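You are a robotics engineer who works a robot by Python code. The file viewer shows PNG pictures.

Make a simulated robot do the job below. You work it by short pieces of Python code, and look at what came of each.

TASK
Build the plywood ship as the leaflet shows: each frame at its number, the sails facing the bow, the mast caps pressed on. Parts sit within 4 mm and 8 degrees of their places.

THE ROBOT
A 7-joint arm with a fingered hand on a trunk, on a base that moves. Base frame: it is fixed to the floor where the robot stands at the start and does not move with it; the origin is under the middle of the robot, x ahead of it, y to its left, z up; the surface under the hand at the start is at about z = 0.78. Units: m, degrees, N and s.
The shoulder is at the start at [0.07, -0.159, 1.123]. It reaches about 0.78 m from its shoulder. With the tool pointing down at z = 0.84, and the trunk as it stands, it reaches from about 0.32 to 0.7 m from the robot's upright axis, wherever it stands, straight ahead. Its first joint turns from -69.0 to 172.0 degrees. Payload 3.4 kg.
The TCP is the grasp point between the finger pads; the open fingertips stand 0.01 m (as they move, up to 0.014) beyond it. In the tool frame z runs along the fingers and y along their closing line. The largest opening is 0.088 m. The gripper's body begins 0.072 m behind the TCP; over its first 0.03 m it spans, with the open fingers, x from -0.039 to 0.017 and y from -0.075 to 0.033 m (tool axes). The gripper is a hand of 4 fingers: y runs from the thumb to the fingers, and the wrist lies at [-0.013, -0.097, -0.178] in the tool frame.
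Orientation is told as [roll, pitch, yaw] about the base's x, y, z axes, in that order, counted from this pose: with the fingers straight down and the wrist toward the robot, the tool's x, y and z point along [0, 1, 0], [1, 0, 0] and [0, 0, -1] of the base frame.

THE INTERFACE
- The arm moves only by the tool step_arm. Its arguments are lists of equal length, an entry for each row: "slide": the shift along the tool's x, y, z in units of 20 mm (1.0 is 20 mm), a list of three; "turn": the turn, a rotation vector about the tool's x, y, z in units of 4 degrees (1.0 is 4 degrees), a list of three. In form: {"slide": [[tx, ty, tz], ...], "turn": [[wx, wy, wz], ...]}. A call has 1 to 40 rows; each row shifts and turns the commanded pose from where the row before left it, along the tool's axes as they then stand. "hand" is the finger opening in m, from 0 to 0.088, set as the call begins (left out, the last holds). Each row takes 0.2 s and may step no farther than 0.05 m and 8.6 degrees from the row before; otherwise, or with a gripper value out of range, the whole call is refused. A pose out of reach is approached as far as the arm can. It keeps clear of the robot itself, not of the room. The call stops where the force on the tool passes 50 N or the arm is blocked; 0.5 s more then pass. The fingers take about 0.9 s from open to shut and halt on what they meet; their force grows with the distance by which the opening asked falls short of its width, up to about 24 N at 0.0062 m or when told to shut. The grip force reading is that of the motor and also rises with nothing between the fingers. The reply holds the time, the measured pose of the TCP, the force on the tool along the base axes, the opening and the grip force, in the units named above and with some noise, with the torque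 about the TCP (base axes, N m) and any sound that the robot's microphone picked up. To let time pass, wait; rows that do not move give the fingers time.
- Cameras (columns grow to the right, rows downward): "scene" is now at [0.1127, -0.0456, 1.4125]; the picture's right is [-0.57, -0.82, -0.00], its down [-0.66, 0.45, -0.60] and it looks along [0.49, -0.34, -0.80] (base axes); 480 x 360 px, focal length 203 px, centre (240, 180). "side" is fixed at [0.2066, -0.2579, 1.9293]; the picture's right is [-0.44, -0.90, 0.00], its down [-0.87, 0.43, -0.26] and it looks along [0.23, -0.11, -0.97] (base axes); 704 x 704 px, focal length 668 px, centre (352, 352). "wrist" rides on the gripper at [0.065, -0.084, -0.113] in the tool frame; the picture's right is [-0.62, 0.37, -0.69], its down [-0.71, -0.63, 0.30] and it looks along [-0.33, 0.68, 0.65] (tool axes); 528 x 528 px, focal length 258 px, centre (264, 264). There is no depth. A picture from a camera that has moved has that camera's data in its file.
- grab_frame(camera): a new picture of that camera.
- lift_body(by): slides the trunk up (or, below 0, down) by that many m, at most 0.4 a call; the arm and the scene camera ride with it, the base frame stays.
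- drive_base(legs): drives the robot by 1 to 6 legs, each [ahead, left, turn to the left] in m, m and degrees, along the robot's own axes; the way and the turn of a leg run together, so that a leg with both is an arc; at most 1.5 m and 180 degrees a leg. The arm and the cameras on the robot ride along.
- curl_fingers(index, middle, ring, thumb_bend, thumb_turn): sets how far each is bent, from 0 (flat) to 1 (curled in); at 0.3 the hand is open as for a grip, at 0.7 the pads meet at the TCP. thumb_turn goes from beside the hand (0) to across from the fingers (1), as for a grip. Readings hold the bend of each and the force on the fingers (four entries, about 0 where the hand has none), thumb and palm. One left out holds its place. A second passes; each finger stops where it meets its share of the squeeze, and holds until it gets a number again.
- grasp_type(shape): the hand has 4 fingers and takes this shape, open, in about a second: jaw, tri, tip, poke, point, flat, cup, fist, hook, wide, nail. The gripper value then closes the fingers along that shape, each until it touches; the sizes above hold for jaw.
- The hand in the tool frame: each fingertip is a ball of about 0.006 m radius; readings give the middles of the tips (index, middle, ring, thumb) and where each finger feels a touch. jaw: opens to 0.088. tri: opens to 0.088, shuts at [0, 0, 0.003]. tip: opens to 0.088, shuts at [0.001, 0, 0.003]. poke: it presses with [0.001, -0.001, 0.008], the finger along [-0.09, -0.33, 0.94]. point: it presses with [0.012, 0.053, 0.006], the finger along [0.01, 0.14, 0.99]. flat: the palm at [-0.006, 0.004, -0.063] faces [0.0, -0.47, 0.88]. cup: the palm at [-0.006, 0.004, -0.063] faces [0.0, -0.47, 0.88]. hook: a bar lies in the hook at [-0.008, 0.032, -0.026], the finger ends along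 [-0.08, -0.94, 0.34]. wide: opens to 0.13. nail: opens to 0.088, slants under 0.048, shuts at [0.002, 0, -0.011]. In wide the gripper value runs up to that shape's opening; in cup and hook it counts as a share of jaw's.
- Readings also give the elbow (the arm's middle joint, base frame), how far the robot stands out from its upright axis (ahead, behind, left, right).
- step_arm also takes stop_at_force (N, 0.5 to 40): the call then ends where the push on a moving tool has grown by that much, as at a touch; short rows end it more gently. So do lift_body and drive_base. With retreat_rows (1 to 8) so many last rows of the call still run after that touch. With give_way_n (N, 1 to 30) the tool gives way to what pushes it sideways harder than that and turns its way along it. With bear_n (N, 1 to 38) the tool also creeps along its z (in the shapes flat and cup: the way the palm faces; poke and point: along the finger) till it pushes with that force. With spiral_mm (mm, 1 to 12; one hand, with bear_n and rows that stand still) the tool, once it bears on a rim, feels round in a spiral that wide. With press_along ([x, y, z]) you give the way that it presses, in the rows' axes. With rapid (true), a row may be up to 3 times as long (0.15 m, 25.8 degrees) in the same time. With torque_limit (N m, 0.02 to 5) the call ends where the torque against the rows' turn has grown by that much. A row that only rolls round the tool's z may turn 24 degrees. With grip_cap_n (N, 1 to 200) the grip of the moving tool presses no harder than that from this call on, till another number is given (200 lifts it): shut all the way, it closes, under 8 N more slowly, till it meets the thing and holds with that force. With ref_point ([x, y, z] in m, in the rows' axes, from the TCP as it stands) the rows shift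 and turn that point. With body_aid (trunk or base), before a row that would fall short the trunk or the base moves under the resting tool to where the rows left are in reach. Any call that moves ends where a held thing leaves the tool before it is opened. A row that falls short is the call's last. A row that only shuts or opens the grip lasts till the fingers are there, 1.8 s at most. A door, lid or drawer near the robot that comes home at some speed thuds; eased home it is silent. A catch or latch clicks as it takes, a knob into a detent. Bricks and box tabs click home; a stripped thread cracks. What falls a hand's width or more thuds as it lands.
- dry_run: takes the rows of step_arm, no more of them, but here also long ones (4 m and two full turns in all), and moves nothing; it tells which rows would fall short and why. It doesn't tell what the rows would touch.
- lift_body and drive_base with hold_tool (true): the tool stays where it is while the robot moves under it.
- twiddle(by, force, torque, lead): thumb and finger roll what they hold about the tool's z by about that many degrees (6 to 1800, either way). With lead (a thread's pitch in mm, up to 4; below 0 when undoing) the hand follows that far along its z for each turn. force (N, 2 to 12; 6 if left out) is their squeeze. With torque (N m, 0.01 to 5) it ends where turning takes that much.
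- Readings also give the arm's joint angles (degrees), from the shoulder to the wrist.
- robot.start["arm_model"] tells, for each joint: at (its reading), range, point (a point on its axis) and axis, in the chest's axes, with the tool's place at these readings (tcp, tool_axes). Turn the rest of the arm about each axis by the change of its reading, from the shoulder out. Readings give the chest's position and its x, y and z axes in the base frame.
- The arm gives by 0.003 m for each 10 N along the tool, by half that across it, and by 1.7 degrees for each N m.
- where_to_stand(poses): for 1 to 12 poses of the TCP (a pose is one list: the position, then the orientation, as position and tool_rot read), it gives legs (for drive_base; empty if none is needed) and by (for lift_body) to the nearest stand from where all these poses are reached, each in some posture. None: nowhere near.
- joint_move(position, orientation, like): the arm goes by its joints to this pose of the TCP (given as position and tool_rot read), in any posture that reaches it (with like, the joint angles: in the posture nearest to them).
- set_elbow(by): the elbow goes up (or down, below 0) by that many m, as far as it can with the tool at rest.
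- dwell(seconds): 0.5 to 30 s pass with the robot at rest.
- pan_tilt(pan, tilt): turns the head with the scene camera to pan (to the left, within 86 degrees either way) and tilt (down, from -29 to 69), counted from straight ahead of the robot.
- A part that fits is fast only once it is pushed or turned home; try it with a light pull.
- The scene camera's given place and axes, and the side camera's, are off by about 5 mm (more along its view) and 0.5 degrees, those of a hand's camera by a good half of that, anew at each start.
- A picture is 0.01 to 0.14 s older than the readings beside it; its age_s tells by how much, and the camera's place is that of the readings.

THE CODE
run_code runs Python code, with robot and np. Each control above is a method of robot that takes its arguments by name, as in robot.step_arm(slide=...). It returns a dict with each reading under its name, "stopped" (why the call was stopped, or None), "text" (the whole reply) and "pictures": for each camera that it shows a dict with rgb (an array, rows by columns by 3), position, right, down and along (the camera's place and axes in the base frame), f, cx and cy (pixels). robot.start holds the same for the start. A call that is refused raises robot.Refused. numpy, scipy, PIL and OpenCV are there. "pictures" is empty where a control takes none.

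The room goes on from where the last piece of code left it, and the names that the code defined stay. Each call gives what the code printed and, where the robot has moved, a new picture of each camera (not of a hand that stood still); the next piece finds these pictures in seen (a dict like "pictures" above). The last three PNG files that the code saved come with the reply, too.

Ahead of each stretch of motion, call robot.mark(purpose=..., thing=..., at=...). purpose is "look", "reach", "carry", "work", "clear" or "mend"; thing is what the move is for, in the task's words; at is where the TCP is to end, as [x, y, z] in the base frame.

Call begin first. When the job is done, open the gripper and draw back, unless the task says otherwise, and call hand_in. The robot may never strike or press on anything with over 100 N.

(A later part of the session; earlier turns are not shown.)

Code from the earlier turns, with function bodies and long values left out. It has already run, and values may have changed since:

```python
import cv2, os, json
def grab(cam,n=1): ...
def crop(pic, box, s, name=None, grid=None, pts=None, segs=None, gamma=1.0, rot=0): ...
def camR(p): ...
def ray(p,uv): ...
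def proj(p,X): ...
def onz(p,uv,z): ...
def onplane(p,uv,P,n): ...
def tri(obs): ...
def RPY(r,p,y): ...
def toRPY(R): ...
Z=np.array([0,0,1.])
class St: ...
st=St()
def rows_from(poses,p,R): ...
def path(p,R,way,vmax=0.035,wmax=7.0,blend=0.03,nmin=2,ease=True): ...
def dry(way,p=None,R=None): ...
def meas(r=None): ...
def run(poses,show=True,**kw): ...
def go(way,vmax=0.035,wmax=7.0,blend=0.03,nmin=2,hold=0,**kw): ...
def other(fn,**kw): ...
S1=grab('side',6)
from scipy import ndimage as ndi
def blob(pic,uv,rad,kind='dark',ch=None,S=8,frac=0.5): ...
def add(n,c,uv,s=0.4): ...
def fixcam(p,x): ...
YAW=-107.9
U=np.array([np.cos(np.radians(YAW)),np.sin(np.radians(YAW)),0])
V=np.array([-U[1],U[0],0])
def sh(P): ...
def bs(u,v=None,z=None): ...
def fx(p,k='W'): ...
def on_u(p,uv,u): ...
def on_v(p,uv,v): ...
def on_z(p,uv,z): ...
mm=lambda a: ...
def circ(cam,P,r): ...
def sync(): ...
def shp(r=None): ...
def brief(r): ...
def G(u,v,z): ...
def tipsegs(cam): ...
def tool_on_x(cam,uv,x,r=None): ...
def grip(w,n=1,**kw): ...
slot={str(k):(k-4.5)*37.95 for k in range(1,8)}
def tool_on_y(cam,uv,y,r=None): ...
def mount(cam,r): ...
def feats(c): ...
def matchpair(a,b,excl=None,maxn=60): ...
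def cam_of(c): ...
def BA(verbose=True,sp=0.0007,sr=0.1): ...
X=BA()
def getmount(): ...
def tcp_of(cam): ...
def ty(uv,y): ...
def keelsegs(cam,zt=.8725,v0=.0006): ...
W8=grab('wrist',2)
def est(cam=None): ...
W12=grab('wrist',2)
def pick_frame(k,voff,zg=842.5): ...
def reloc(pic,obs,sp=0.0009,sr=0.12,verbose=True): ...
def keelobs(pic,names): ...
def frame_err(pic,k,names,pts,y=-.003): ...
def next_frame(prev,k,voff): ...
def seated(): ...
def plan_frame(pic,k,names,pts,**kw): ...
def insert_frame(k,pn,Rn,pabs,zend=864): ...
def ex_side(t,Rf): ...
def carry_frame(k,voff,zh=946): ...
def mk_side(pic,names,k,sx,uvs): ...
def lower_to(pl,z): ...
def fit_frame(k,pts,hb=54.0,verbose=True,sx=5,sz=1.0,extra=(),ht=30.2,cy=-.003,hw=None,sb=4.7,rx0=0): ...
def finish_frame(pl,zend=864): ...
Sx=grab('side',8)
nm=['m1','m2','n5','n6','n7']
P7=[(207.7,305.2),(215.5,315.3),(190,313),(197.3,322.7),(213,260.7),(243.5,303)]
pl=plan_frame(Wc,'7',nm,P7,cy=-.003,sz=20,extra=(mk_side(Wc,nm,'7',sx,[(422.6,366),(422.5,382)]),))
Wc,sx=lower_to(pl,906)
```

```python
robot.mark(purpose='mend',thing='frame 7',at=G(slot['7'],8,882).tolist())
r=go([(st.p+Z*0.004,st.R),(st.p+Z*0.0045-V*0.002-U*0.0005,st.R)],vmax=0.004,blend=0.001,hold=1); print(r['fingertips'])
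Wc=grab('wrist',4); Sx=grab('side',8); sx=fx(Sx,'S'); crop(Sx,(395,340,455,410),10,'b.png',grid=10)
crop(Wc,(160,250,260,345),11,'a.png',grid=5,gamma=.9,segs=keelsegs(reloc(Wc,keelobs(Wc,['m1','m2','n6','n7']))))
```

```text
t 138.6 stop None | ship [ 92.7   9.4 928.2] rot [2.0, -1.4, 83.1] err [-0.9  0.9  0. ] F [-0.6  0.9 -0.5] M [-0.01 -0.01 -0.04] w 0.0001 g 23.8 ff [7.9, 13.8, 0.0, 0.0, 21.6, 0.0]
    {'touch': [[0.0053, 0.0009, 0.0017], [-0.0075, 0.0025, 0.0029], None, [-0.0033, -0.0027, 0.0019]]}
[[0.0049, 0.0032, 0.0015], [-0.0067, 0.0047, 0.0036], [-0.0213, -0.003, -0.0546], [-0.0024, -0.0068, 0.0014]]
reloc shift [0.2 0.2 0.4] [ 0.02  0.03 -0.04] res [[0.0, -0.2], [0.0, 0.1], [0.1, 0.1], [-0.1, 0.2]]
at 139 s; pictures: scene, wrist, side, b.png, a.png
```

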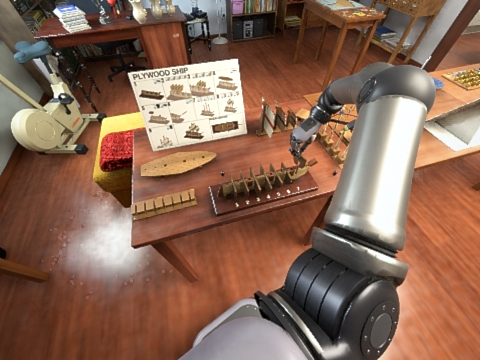

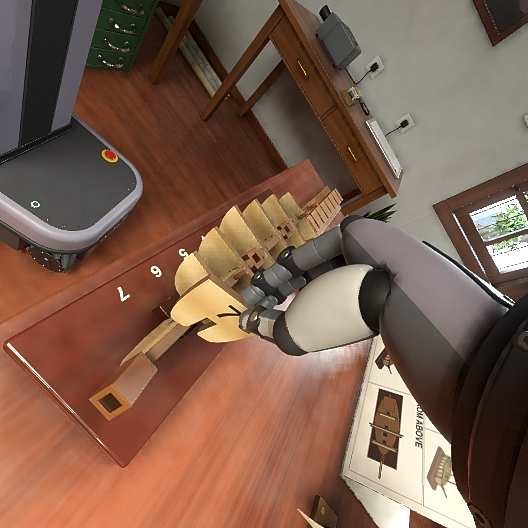

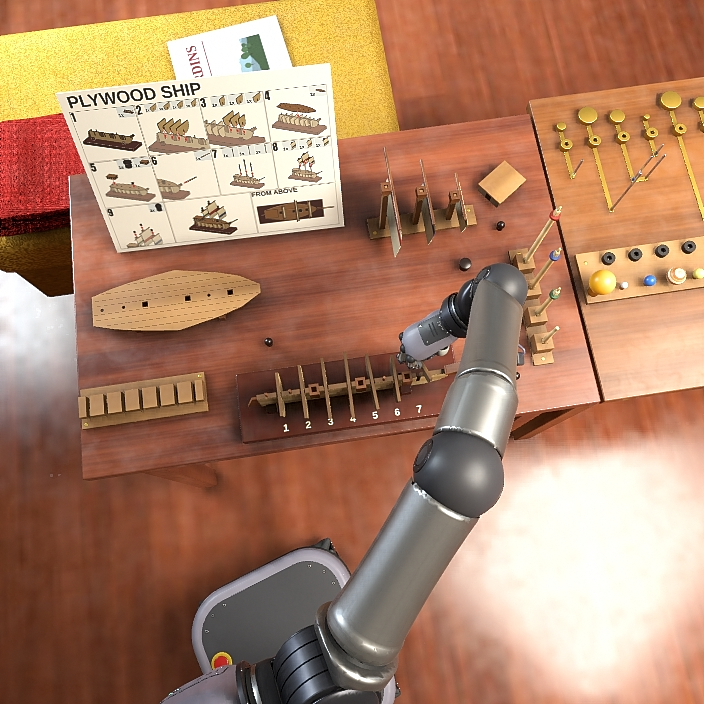

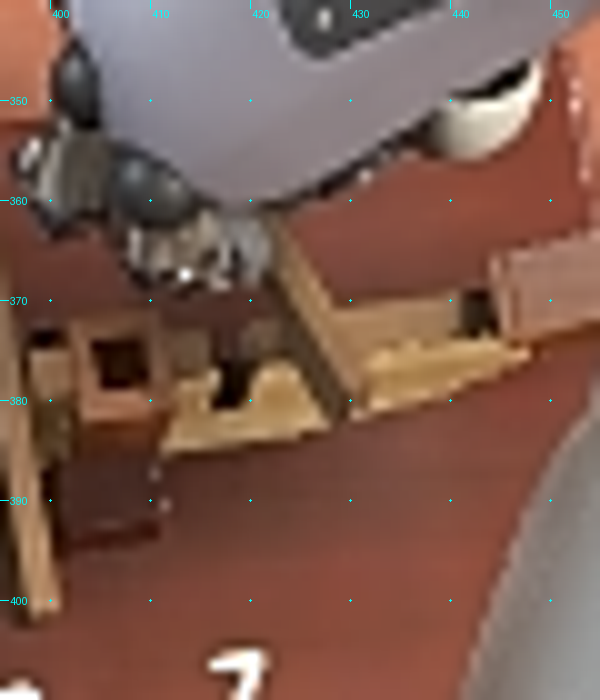

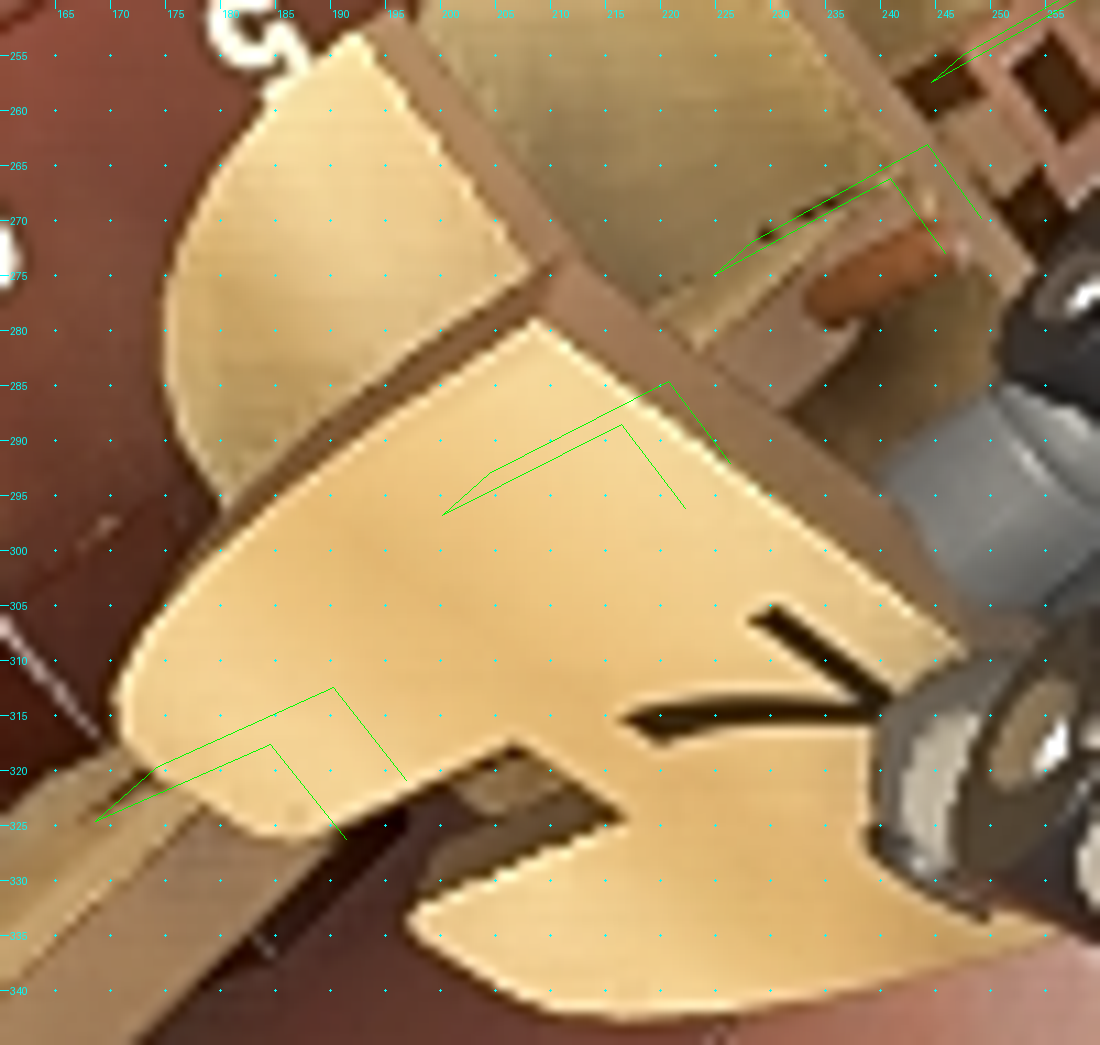

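```python
r=run([(st.p,st.R)]*3,grip_cap_n=9); print(r['fingertips'])
Wc=grab('wrist',4); Sx=grab('side',8); sx=fx(Sx,'S'); crop(Sx,(395,340,455,410),10,'b.png',grid=10)
crop(Wc,(160,250,260,345),11,'a.png',grid=5,gamma=.9,segs=keelsegs(reloc(Wc,keelobs(Wc,['m1','m2','n6','n7']))))
```

```text
t 139.6 stop None | ship [ 92.9   9.3 928. ] rot [2.0, -1.4, 83.1] err [-0.8  0.8 -0.2] F [ 0.2 -0.  -0.4] M [ 0.    0.02 -0.01] w 0.0011 g 9.4 ff [3.2, 6.5, 0.0, 0.0, 9.7, 0.1]
    {'mean force': [0.22, 0.18, -0.01], 'touch': [[0.0071, 0.0013, 0.0033], [-0.0067, 0.0004, 0.0033], None, [-0.0015, -0.0043, 0.0021]]}
[[0.0071, 0.0051, 0.0031], [-0.0065, 0.0046, 0.0033], [-0.0213, -0.003, -0.0546], [-0.0009, -0.0083, 0.0019]]
reloc shift [0.3 0.2 0.4] [ 0.02  0.03 -0.03] res [[0.1, -0.2], [-0.0, 0.1], [0.1, -0.0], [-0.1, 0.2]]
at 140 s; pictures: scene, wrist, side, b.png, a.png
```

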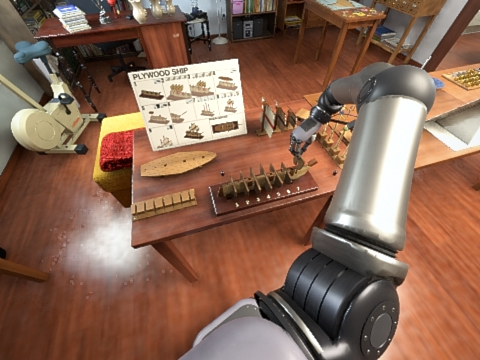

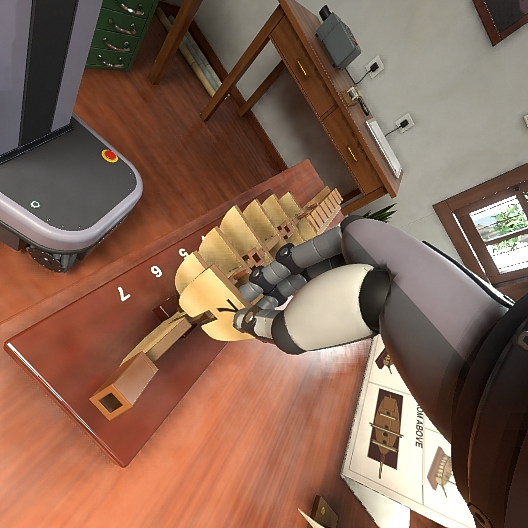

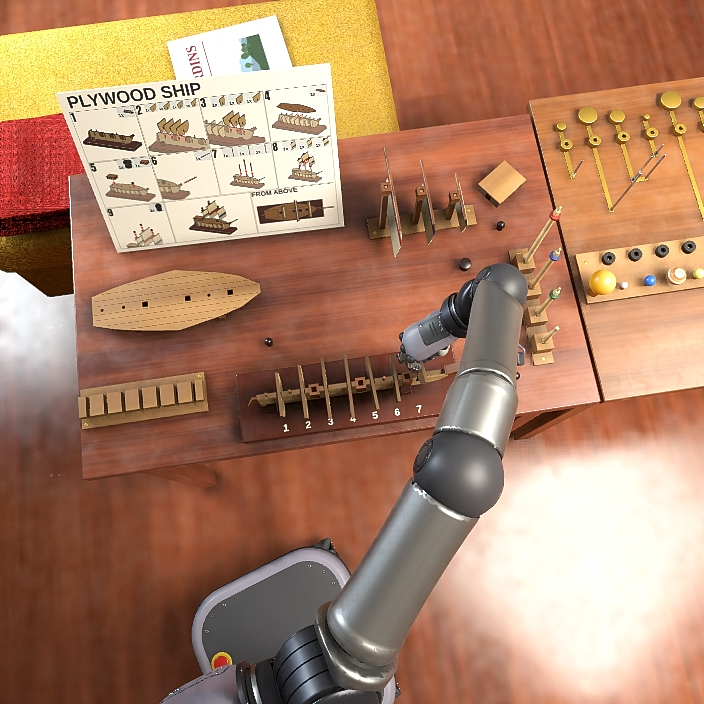

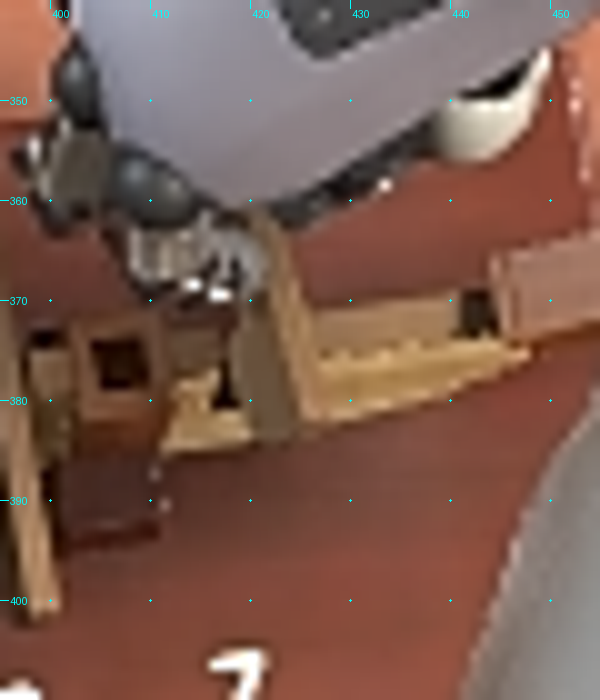

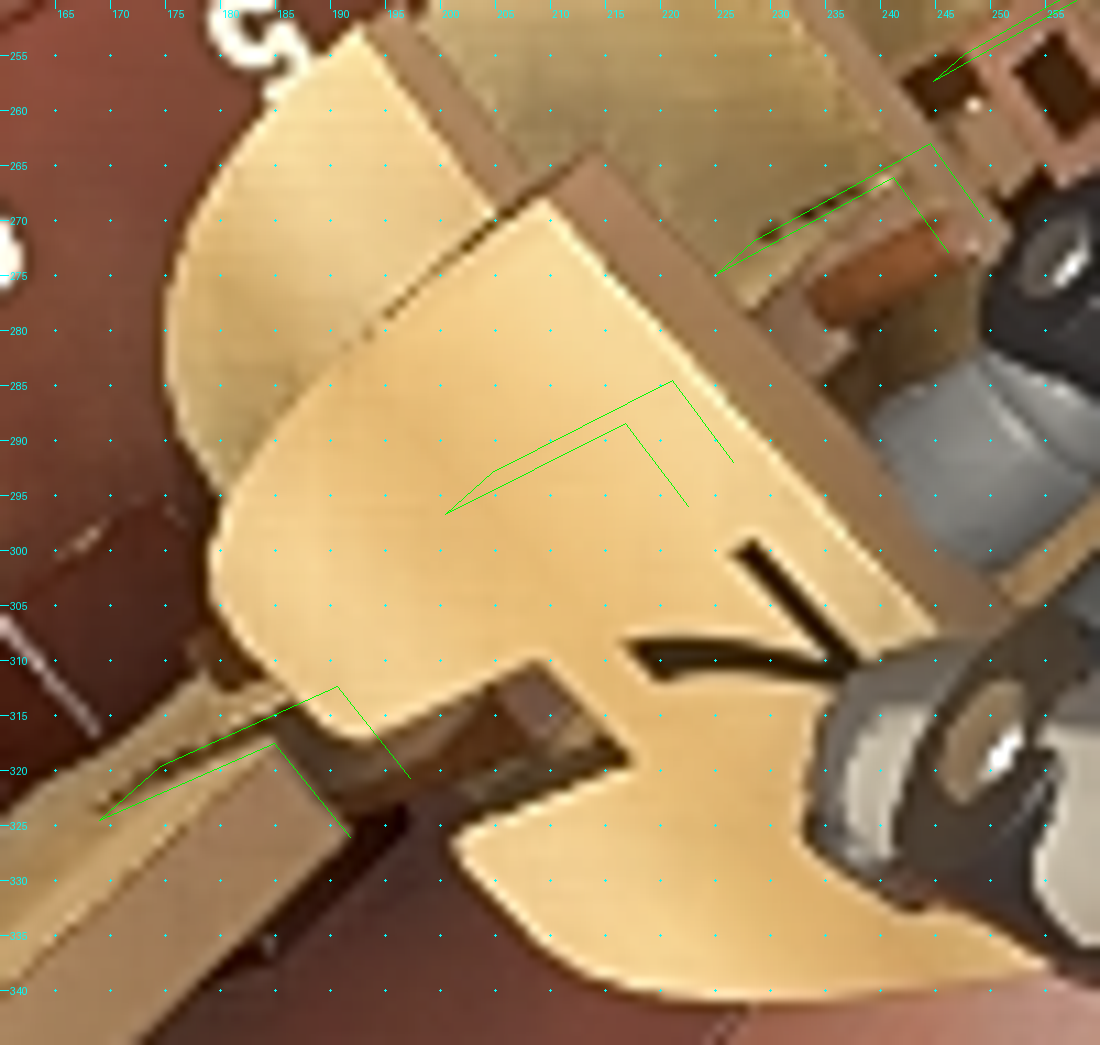

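```python
nm=['m1','m2','n6','n7']
P7=[(208.8,309.8),(217.8,319.3),(192.5,317.7),(200.5,326.3),(209.3,267.8),(245,307.3)]
pl=plan_frame(Wc,'7',nm,P7,cy=-.004,sz=20,extra=(mk_side(Wc,nm,'7',sx,[(422.5,366),(426.7,381)]),))
r=go([(pl[0],pl[1])],vmax=0.004,wmax=3,hold=1); print(r['fingertips'])
Wc=grab('wrist',4); Sx=grab('side',8); sx=fx(Sx,'S'); crop(Sx,(395,340,455,410),10,'b.png',grid=10)
crop(Wc,(160,250,260,345),11,'a.png',grid=5,gamma=.9,segs=keelsegs(reloc(Wc,keelobs(Wc,['m1','m2','n6','n7']))))
```

```text
reloc shift [0.3 0.2 0.4] [ 0.02  0.03 -0.03] res [[0.1, -0.2], [-0.0, 0.1], [0.1, -0.0], [-0.1, 0.2]]
tcp [ 93.    9.  928.2] cmd [ 93.7   8.5 928.2]
t [ 8.2 -3.4 -1.7] rot [ 0.1  -4.49  5.71] [-0.2  0.1] cost 2.06 sd [0.3 0.2 0.4] [0.6 0.4 0.7]
slot mid now [ 94.4   3.  885.2] want 95.1 0.6
move [ 0.2 -0.7 -0.3] turn [-2.1 -1.4 -5.2]
t 141.1 stop None | ship [ 95.    9.6 928. ] rot [4.6, -0.1, 77.9] err [1.1 1.8 0.1] F [-0.   0.4 -0.8] M [0.05 0.01 0.01] w 0.0003 g 8.7 ff [3.6, 5.1, 0.0, 0.0, 8.8, 0.0]
    {'touch': [[0.0082, 0.0023, 0.0039], [-0.0083, 0.0, 0.0026], None, [-0.0005, -0.0039, 0.0027]]}
[[0.0071, 0.0051, 0.0031], [-0.0081, 0.0034, 0.0027], [-0.0213, -0.003, -0.0546], [-0.0006, -0.0079, 0.0034]]
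reloc shift [ 0.1 -0.6 -0.2] [ 0.06 -0.05 -0.03] res [[-0.1, -0.2], [-0.0, 0.1], [0.2, -0.0], [-0.1, 0.1]]
at 141 s; pictures: scene, wrist, side, b.png, a.png
```

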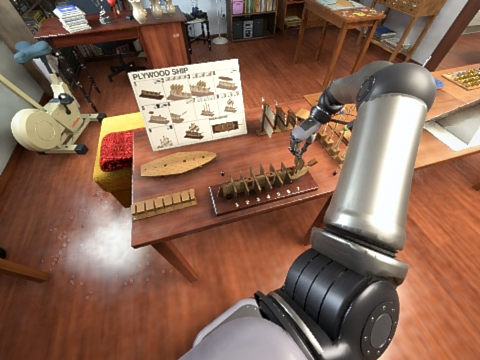

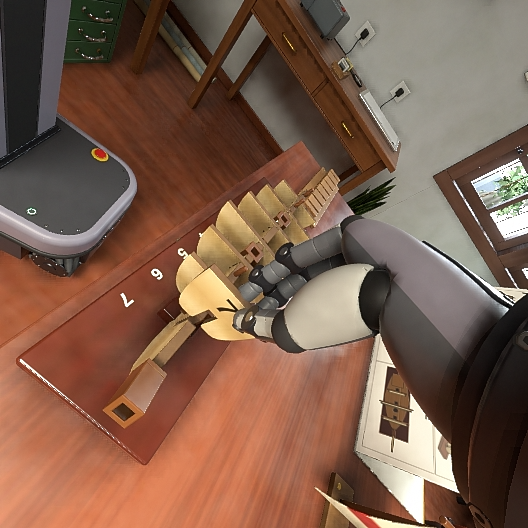

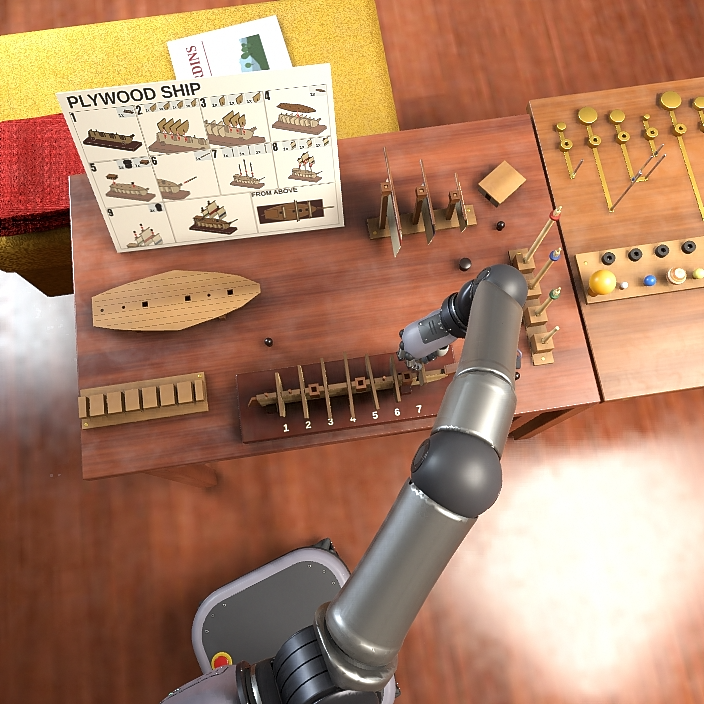

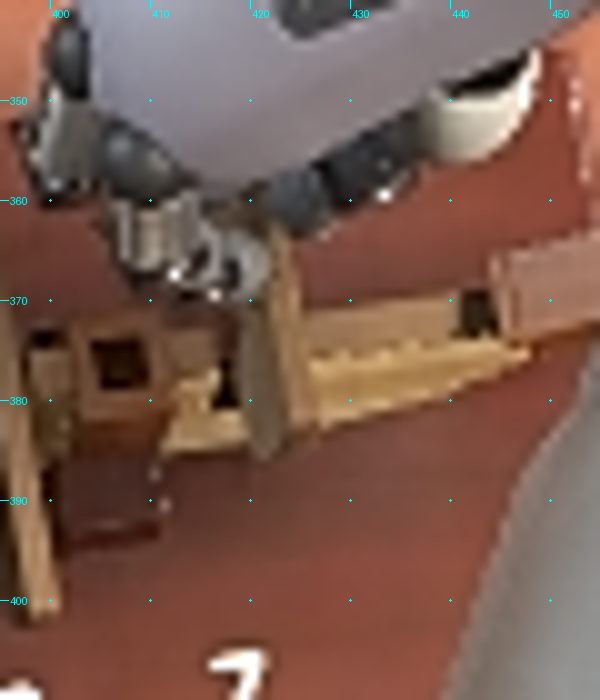

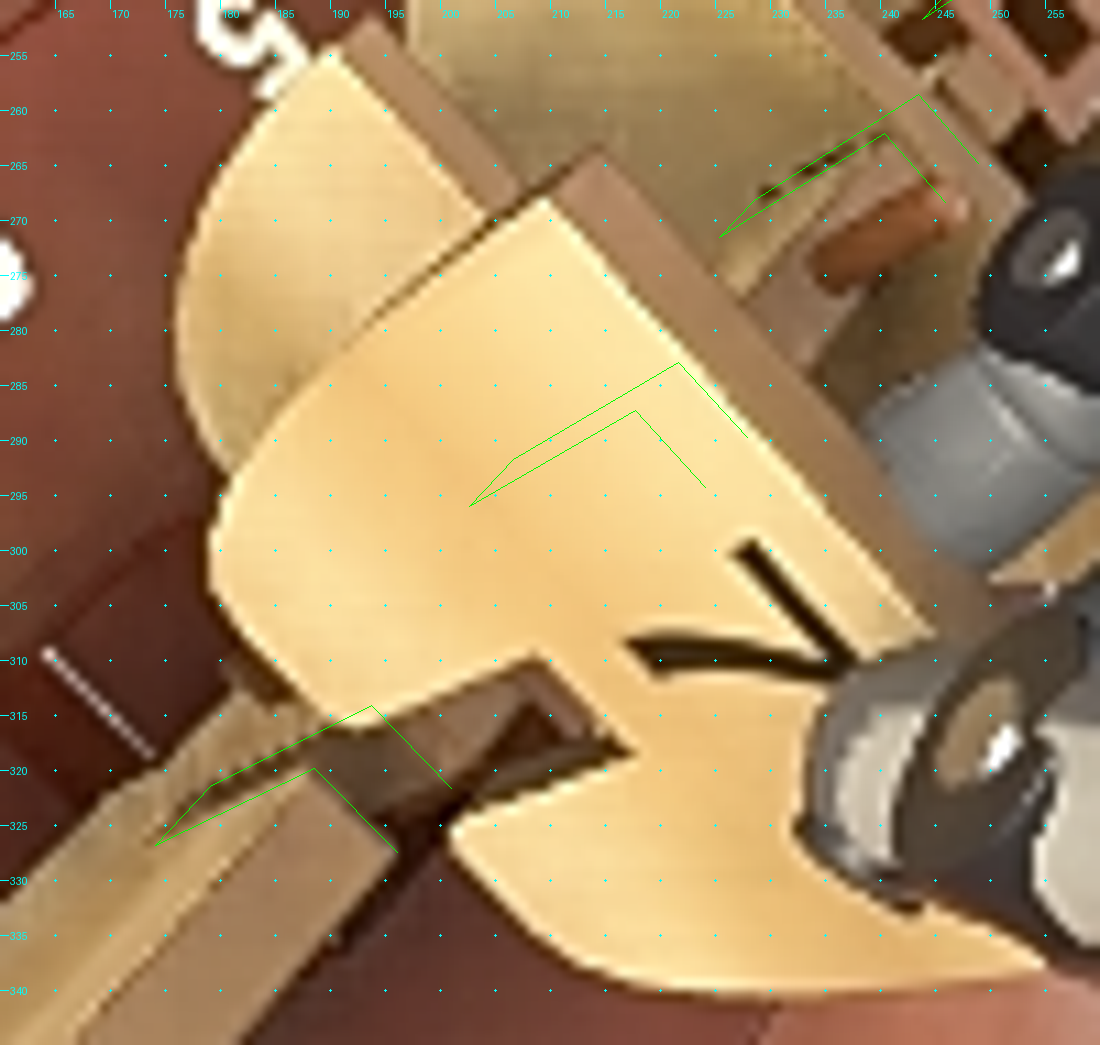

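```python
P7=[(208.8,309.3),(217.8,318.7),(192.5,316.8),(200.3,325.3),(209.3,267.7),(245,307.3)]
pl=plan_frame(Wc,'7',nm,P7,cy=-.004,sz=20,extra=(mk_side(Wc,nm,'7',sx,[(423,366),(425,381.5)]),))
robot.mark(purpose='carry',thing='frame 7',at=G(slot['7'],8,883).tolist())
assert np.linalg.norm(pl[0]-st.p)<0.004
Wd=finish_frame(pl,zend=883.5)
```

```text
reloc shift [ 0.1 -0.6 -0.2] [ 0.06 -0.05 -0.03] res [[-0.1, -0.2], [-0.0, 0.1], [0.2, -0.0], [-0.1, 0.1]]
tcp [ 94.1   8.4 928.9] cmd [ 93.9   7.8 927.9]
t [ 8.2 -3.2 -1.2] rot [-0.67 -4.32  6.54] [0.1 0.1] cost 3.31 sd [0.3 0.3 0.4] [0.6 0.4 0.7]
slot mid now [ 95.3   0.4 885.8] want 95.1 0.6
move [-0.7 -0.1  0. ] turn [ 0.4 -0.6  0.7]
t 144.4 stop None | ship [ 93.2   9.4 882. ] rot [4.3, 0.3, 78.5] err [ 0.   1.8 -0.5] F [ 0.8  0.1 -0.7] M [-0.02  0.   -0.02] w 0.0003 g 9.0 ff [3.7, 5.1, 0.0, 0.0, 8.7, 0.1]
    {'touch': [[0.0081, 0.001, 0.0036], [-0.0088, 0.0002, 0.0026], None, [-0.0009, -0.0043, 0.0034]]}
cam tcp [ 92.4   8.8 882.6]
at 144 s; pictures: scene, wrist, side, c.png
```

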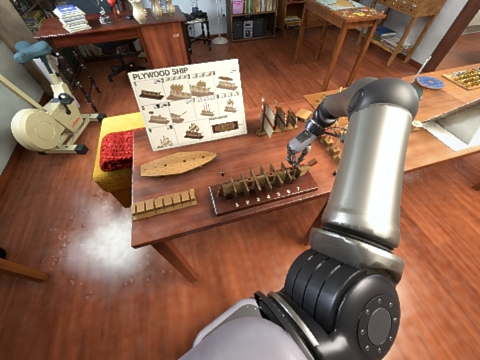

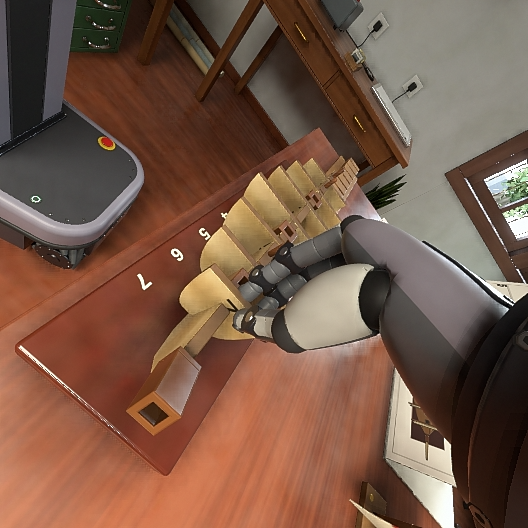

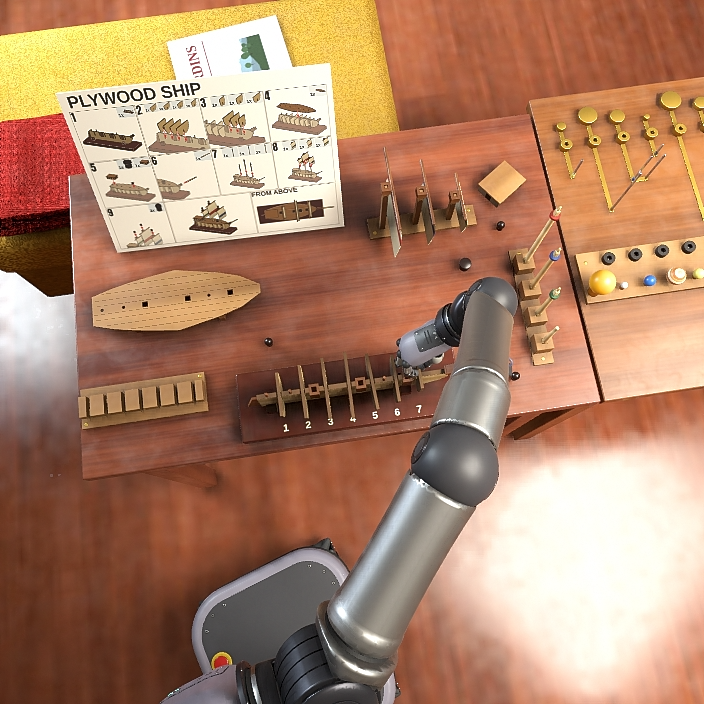

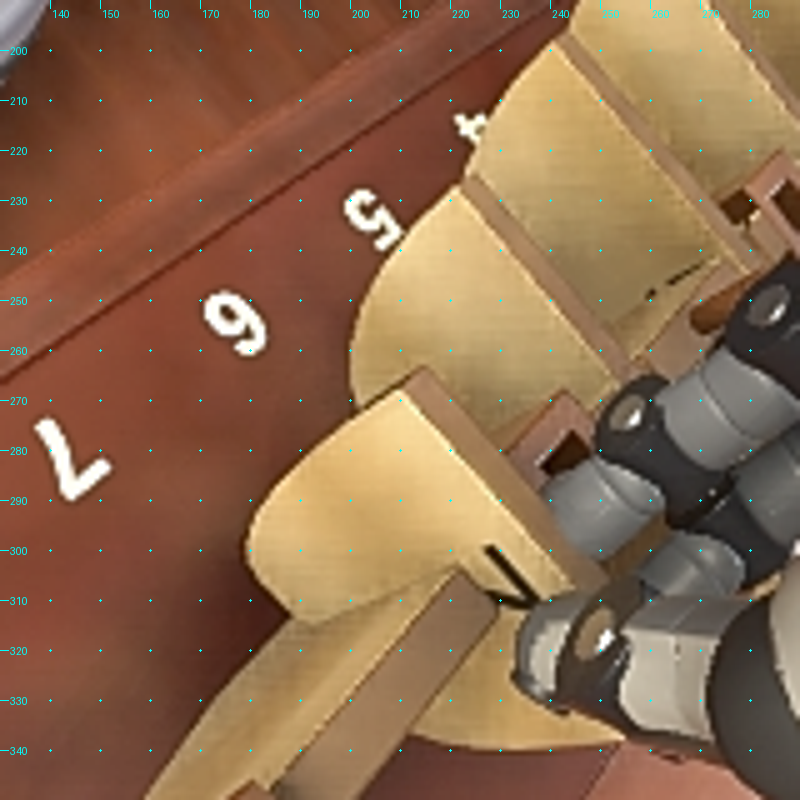

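```python
robot.mark(purpose='clear',thing='frame 7',at=(st.p+Z*.02).tolist())
r=grip(0.014)
Wd=grab('wrist',3); crop(Wd,(150,220,290,360),6,'c.png',gamma=.9,grid=10)
```

```text
t 145.7 stop None | ship [ 92.2   8.  881.8] rot [4.3, 0.3, 78.6] err [-1.   0.4 -0.7] F [ 0.2 -0.4 -0.3] M [-0.02 -0.02  0.03] w 0.0156 g 0.1 ff [0.0, 0.0, 0.0, 0.0, 0.0, 0.1]
    {'mean force': [-0.47, 0.0, -0.25]}
at 146 s; pictures: scene, wrist, side, c.png
```

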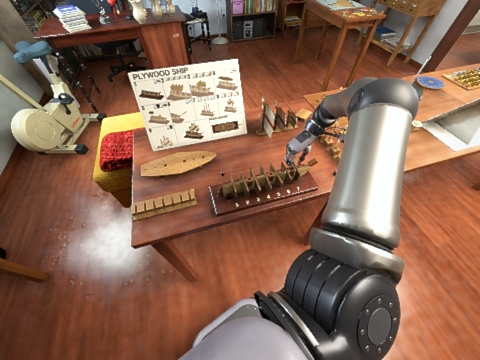

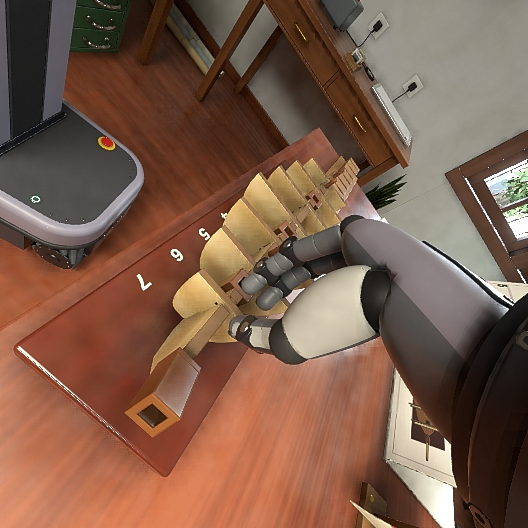

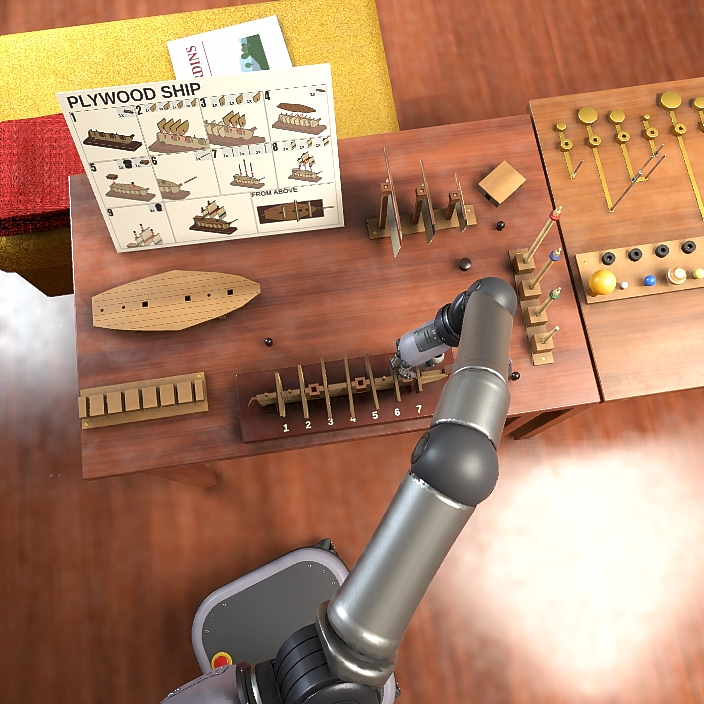

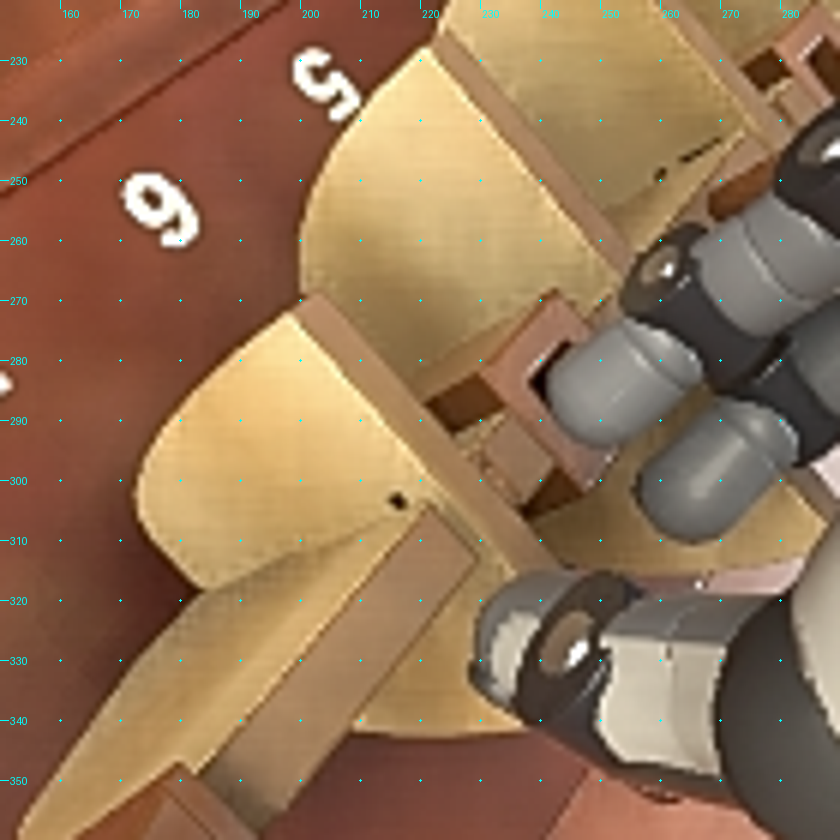

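```python
s1=fx(S1,'S'); zd=.8025
for n in ['dh1','dh2','ds1','ds2','dh3','ds3']: print(n,mm(sh(X[n])),end='; ')
out=[(91.7,297.3),(173.5,269.8),(217,272),(238,275.4),(259.7,283.7),(260.7,292.6),(242.5,306.3),(180.5,330),(93,325.8)]
Pd=np.array([on_z(s1,uv,zd) for uv in out]); print('\n',mm(Pd-sh(X['ds2'])))
# outline by threshold for the centre of mass
a=S1['rgb'].astype(float); m=(a[...,1]/(a[...,0]+1)>0.66)&(a[...,0]>120); m[:262]=0; m[340:]=0; m[:,265:]=0; m[:,:85]=0
m=ndi.binary_fill_holes(ndi.binary_closing(m,iterations=2)); lab,_=ndi.label(m); m=lab==lab[300,170]
yy,xx=np.nonzero(m); Pm=np.array([on_z(s1,(x+.5,y+.5),zd) for x,y in zip(xx,yy)])-sh(X['ds2']); print('com',mm(Pm.mean(0)))
for u in range(-160,135,15):
    k=np.abs(Pm[:,0]*1000-u)<1.5
    if k.any(): print(u,mm([Pm[k,1].min(),Pm[k,1].max()]),end=' ')
print('\nleaflet foot',mm(on_z(s1,(118,252),.782)),mm(on_z(s1,(344,227),.782)))
crop(W12,(215,355,335,528),8,'a.png',grid=10)
crop(W8,(195,235,275,320),14,'b.png',grid=5)
```

```text
dh1 [-431.   211.3  801.6]; dh2 [-392.8  211.1  802.2]; ds1 [-354.7  211.4  802.2]; ds2 [-278.9  211.8  802.1]; dh3 [-241.1  212.3  801.7]; ds3 [-202.9  212.3  802.1]; 
 [[-169.    26.3    0.4]
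 [ -20.8   57.6    0.4]
 [  56.3   42.1    0.4]
 [  93.    30.2    0.4]
 [ 129.9    8.8    0.4]
 [ 129.8   -8.2    0.4]
 [  95.   -29.2    0.4]
 [ -17.3  -57.1    0.4]
 [-169.1  -27.3    0.4]]
com [-33.9  -1.2   0.4]
-160 [-41.   28.4] -145 [-34.1  33.7] -130 [-38.   37.6] -115 [-42.1  41. ] -100 [-44.3  44.7] -85 [-48.2  46.4] -70 [-50.5  49.8] -55 [-52.8  51.6] -40 [-52.9  53.4] -25 [-55.2  55.1] -10 [-55.4  54.7] 5 [-52.2  50.7] 20 [-48.7  48.4] 35 [-45.2  44.4] 50 [-41.9  42.1] 65 [-38.4  38.1] 80 [-33.1  33.8] 95 [-27.7  28. ] 110 [-18.5  19.9] 125 [-11.  10.] 
leaflet foot [-403.1  328.2  782. ] [ 16.9 317.8 782. ]
at 146 s; pictures: a.png, b.png
```

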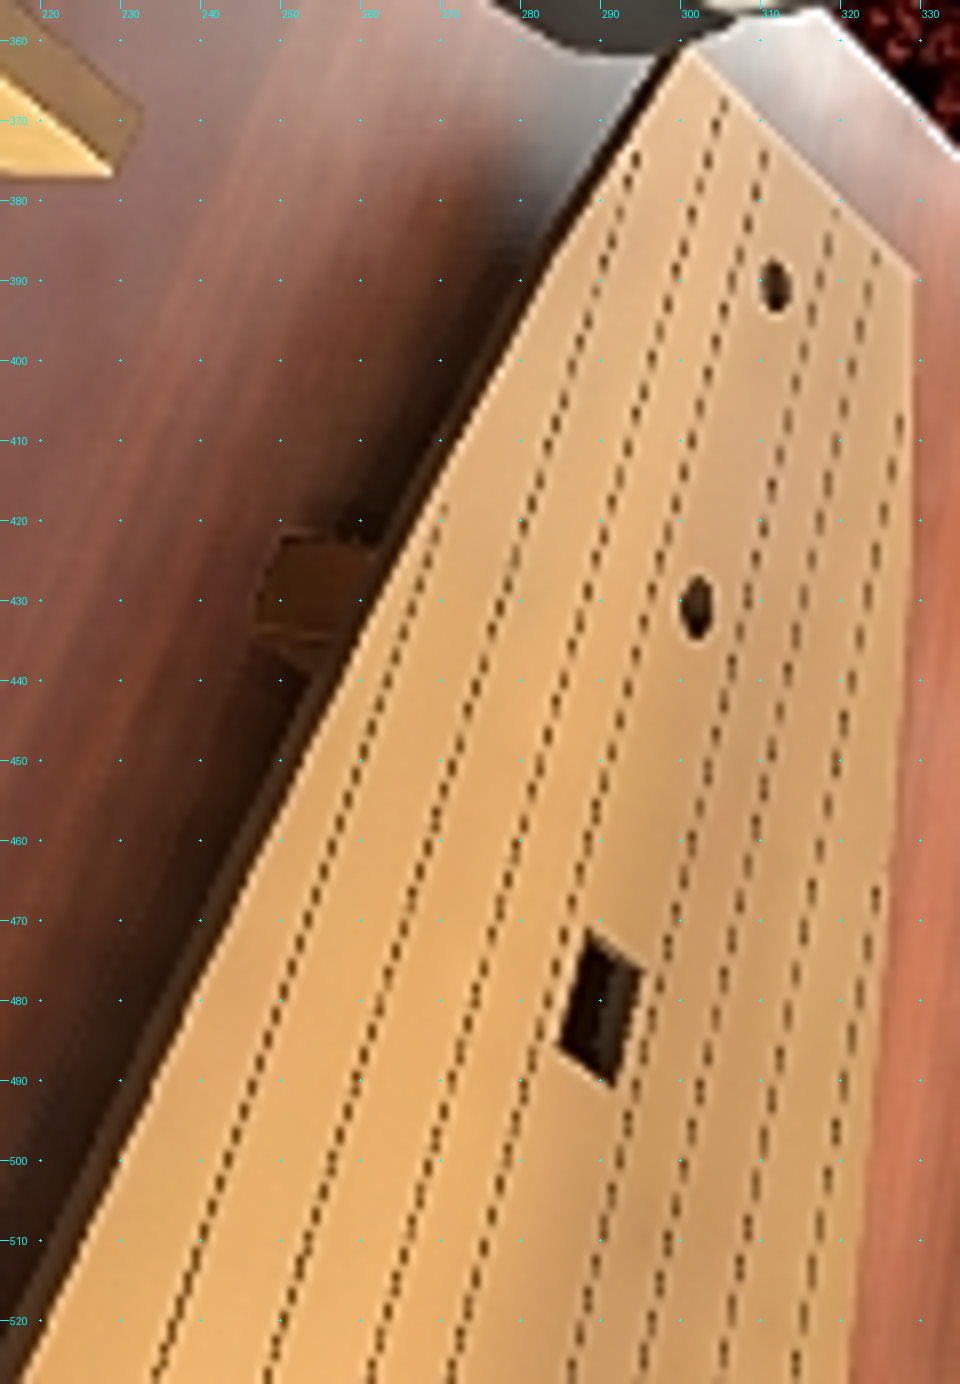

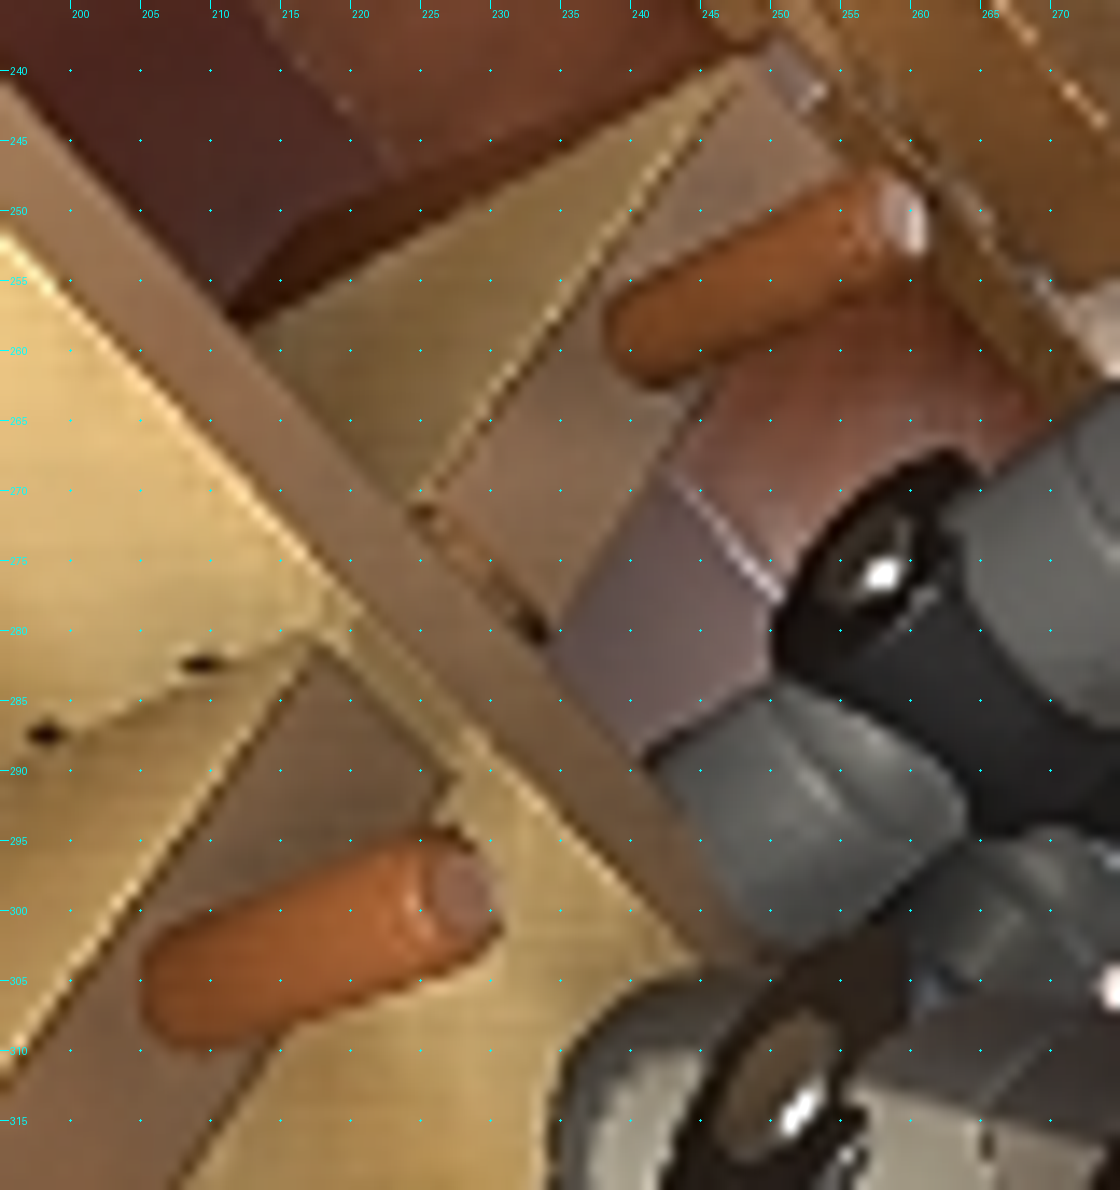

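```python
RD=RPY(0,0,YAW+90+0.25)
robot.mark(purpose='reach',thing='deck',at=G(-313,211.7,790).tolist())
p,R=est(); st.p=p
u0,v0,z0=mm(sh(st.p))
way=[(G(u0,v0,945),st.R),(G(-313,211.7,925),RD),(G(-313,211.7,850),RD)]
dry(way+[(G(-313,211.7,785),RD),(G(-313,211.7,930),RD),(G(-34,0,930),RD),(G(-34,0,865),RD)])
r=go(way,vmax=0.035,blend=[0.03,0.04],hold=1,hand=0.088)
r=other('grasp_type',shape='wide'); print(r['fingertips'],r['bend'])
WD0=grab('wrist',3)
crop(WD0,(60,160,400,500),3.5,'a.png',segs=tipsegs(fx(WD0)),gamma=.8,grid=20)
```

```text
every row is in reach
fingertips at the last pose, as now bent (base frame): [[0.428, -0.336, 0.862], [0.423, -0.35, 0.862], [0.401, -0.357, 0.913], [0.4, -0.334, 0.863]]
t 150.9 stop None | ship [-312.9  210.7  848.3] rot [-0.2, 0.4, -17.8] err [ 0.1 -1.  -1.7] F [ 0.3 -0.4 -0.4] M [-0.02  0.05  0.01] w 0.0827 g 0.0 ff [0.1, 0.0, 0.1, 0.0, 0.0, 0.0]
t 151.8 stop None | ship [-313.   210.8  848.6] rot [-0.2, 0.3, -17.6] err [-0.  -0.9 -1.4] F [ 0.4 -1.1  0.5] M [0.02 0.01 0.05] w 0.1186 g 0.0 ff [0.1, 0.0, 0.0, 0.0, 0.0, 0.1]
[[0.0053, 0.0668, -0.0083], [-0.0092, 0.0685, -0.0083], [-0.0231, 0.0614, -0.0089], [-0.0021, -0.0694, -0.0124]] [0.13, 0.17, 0.21, 0.0, 1.0]
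at 153 s; pictures: scene, wrist, side, a.png
```

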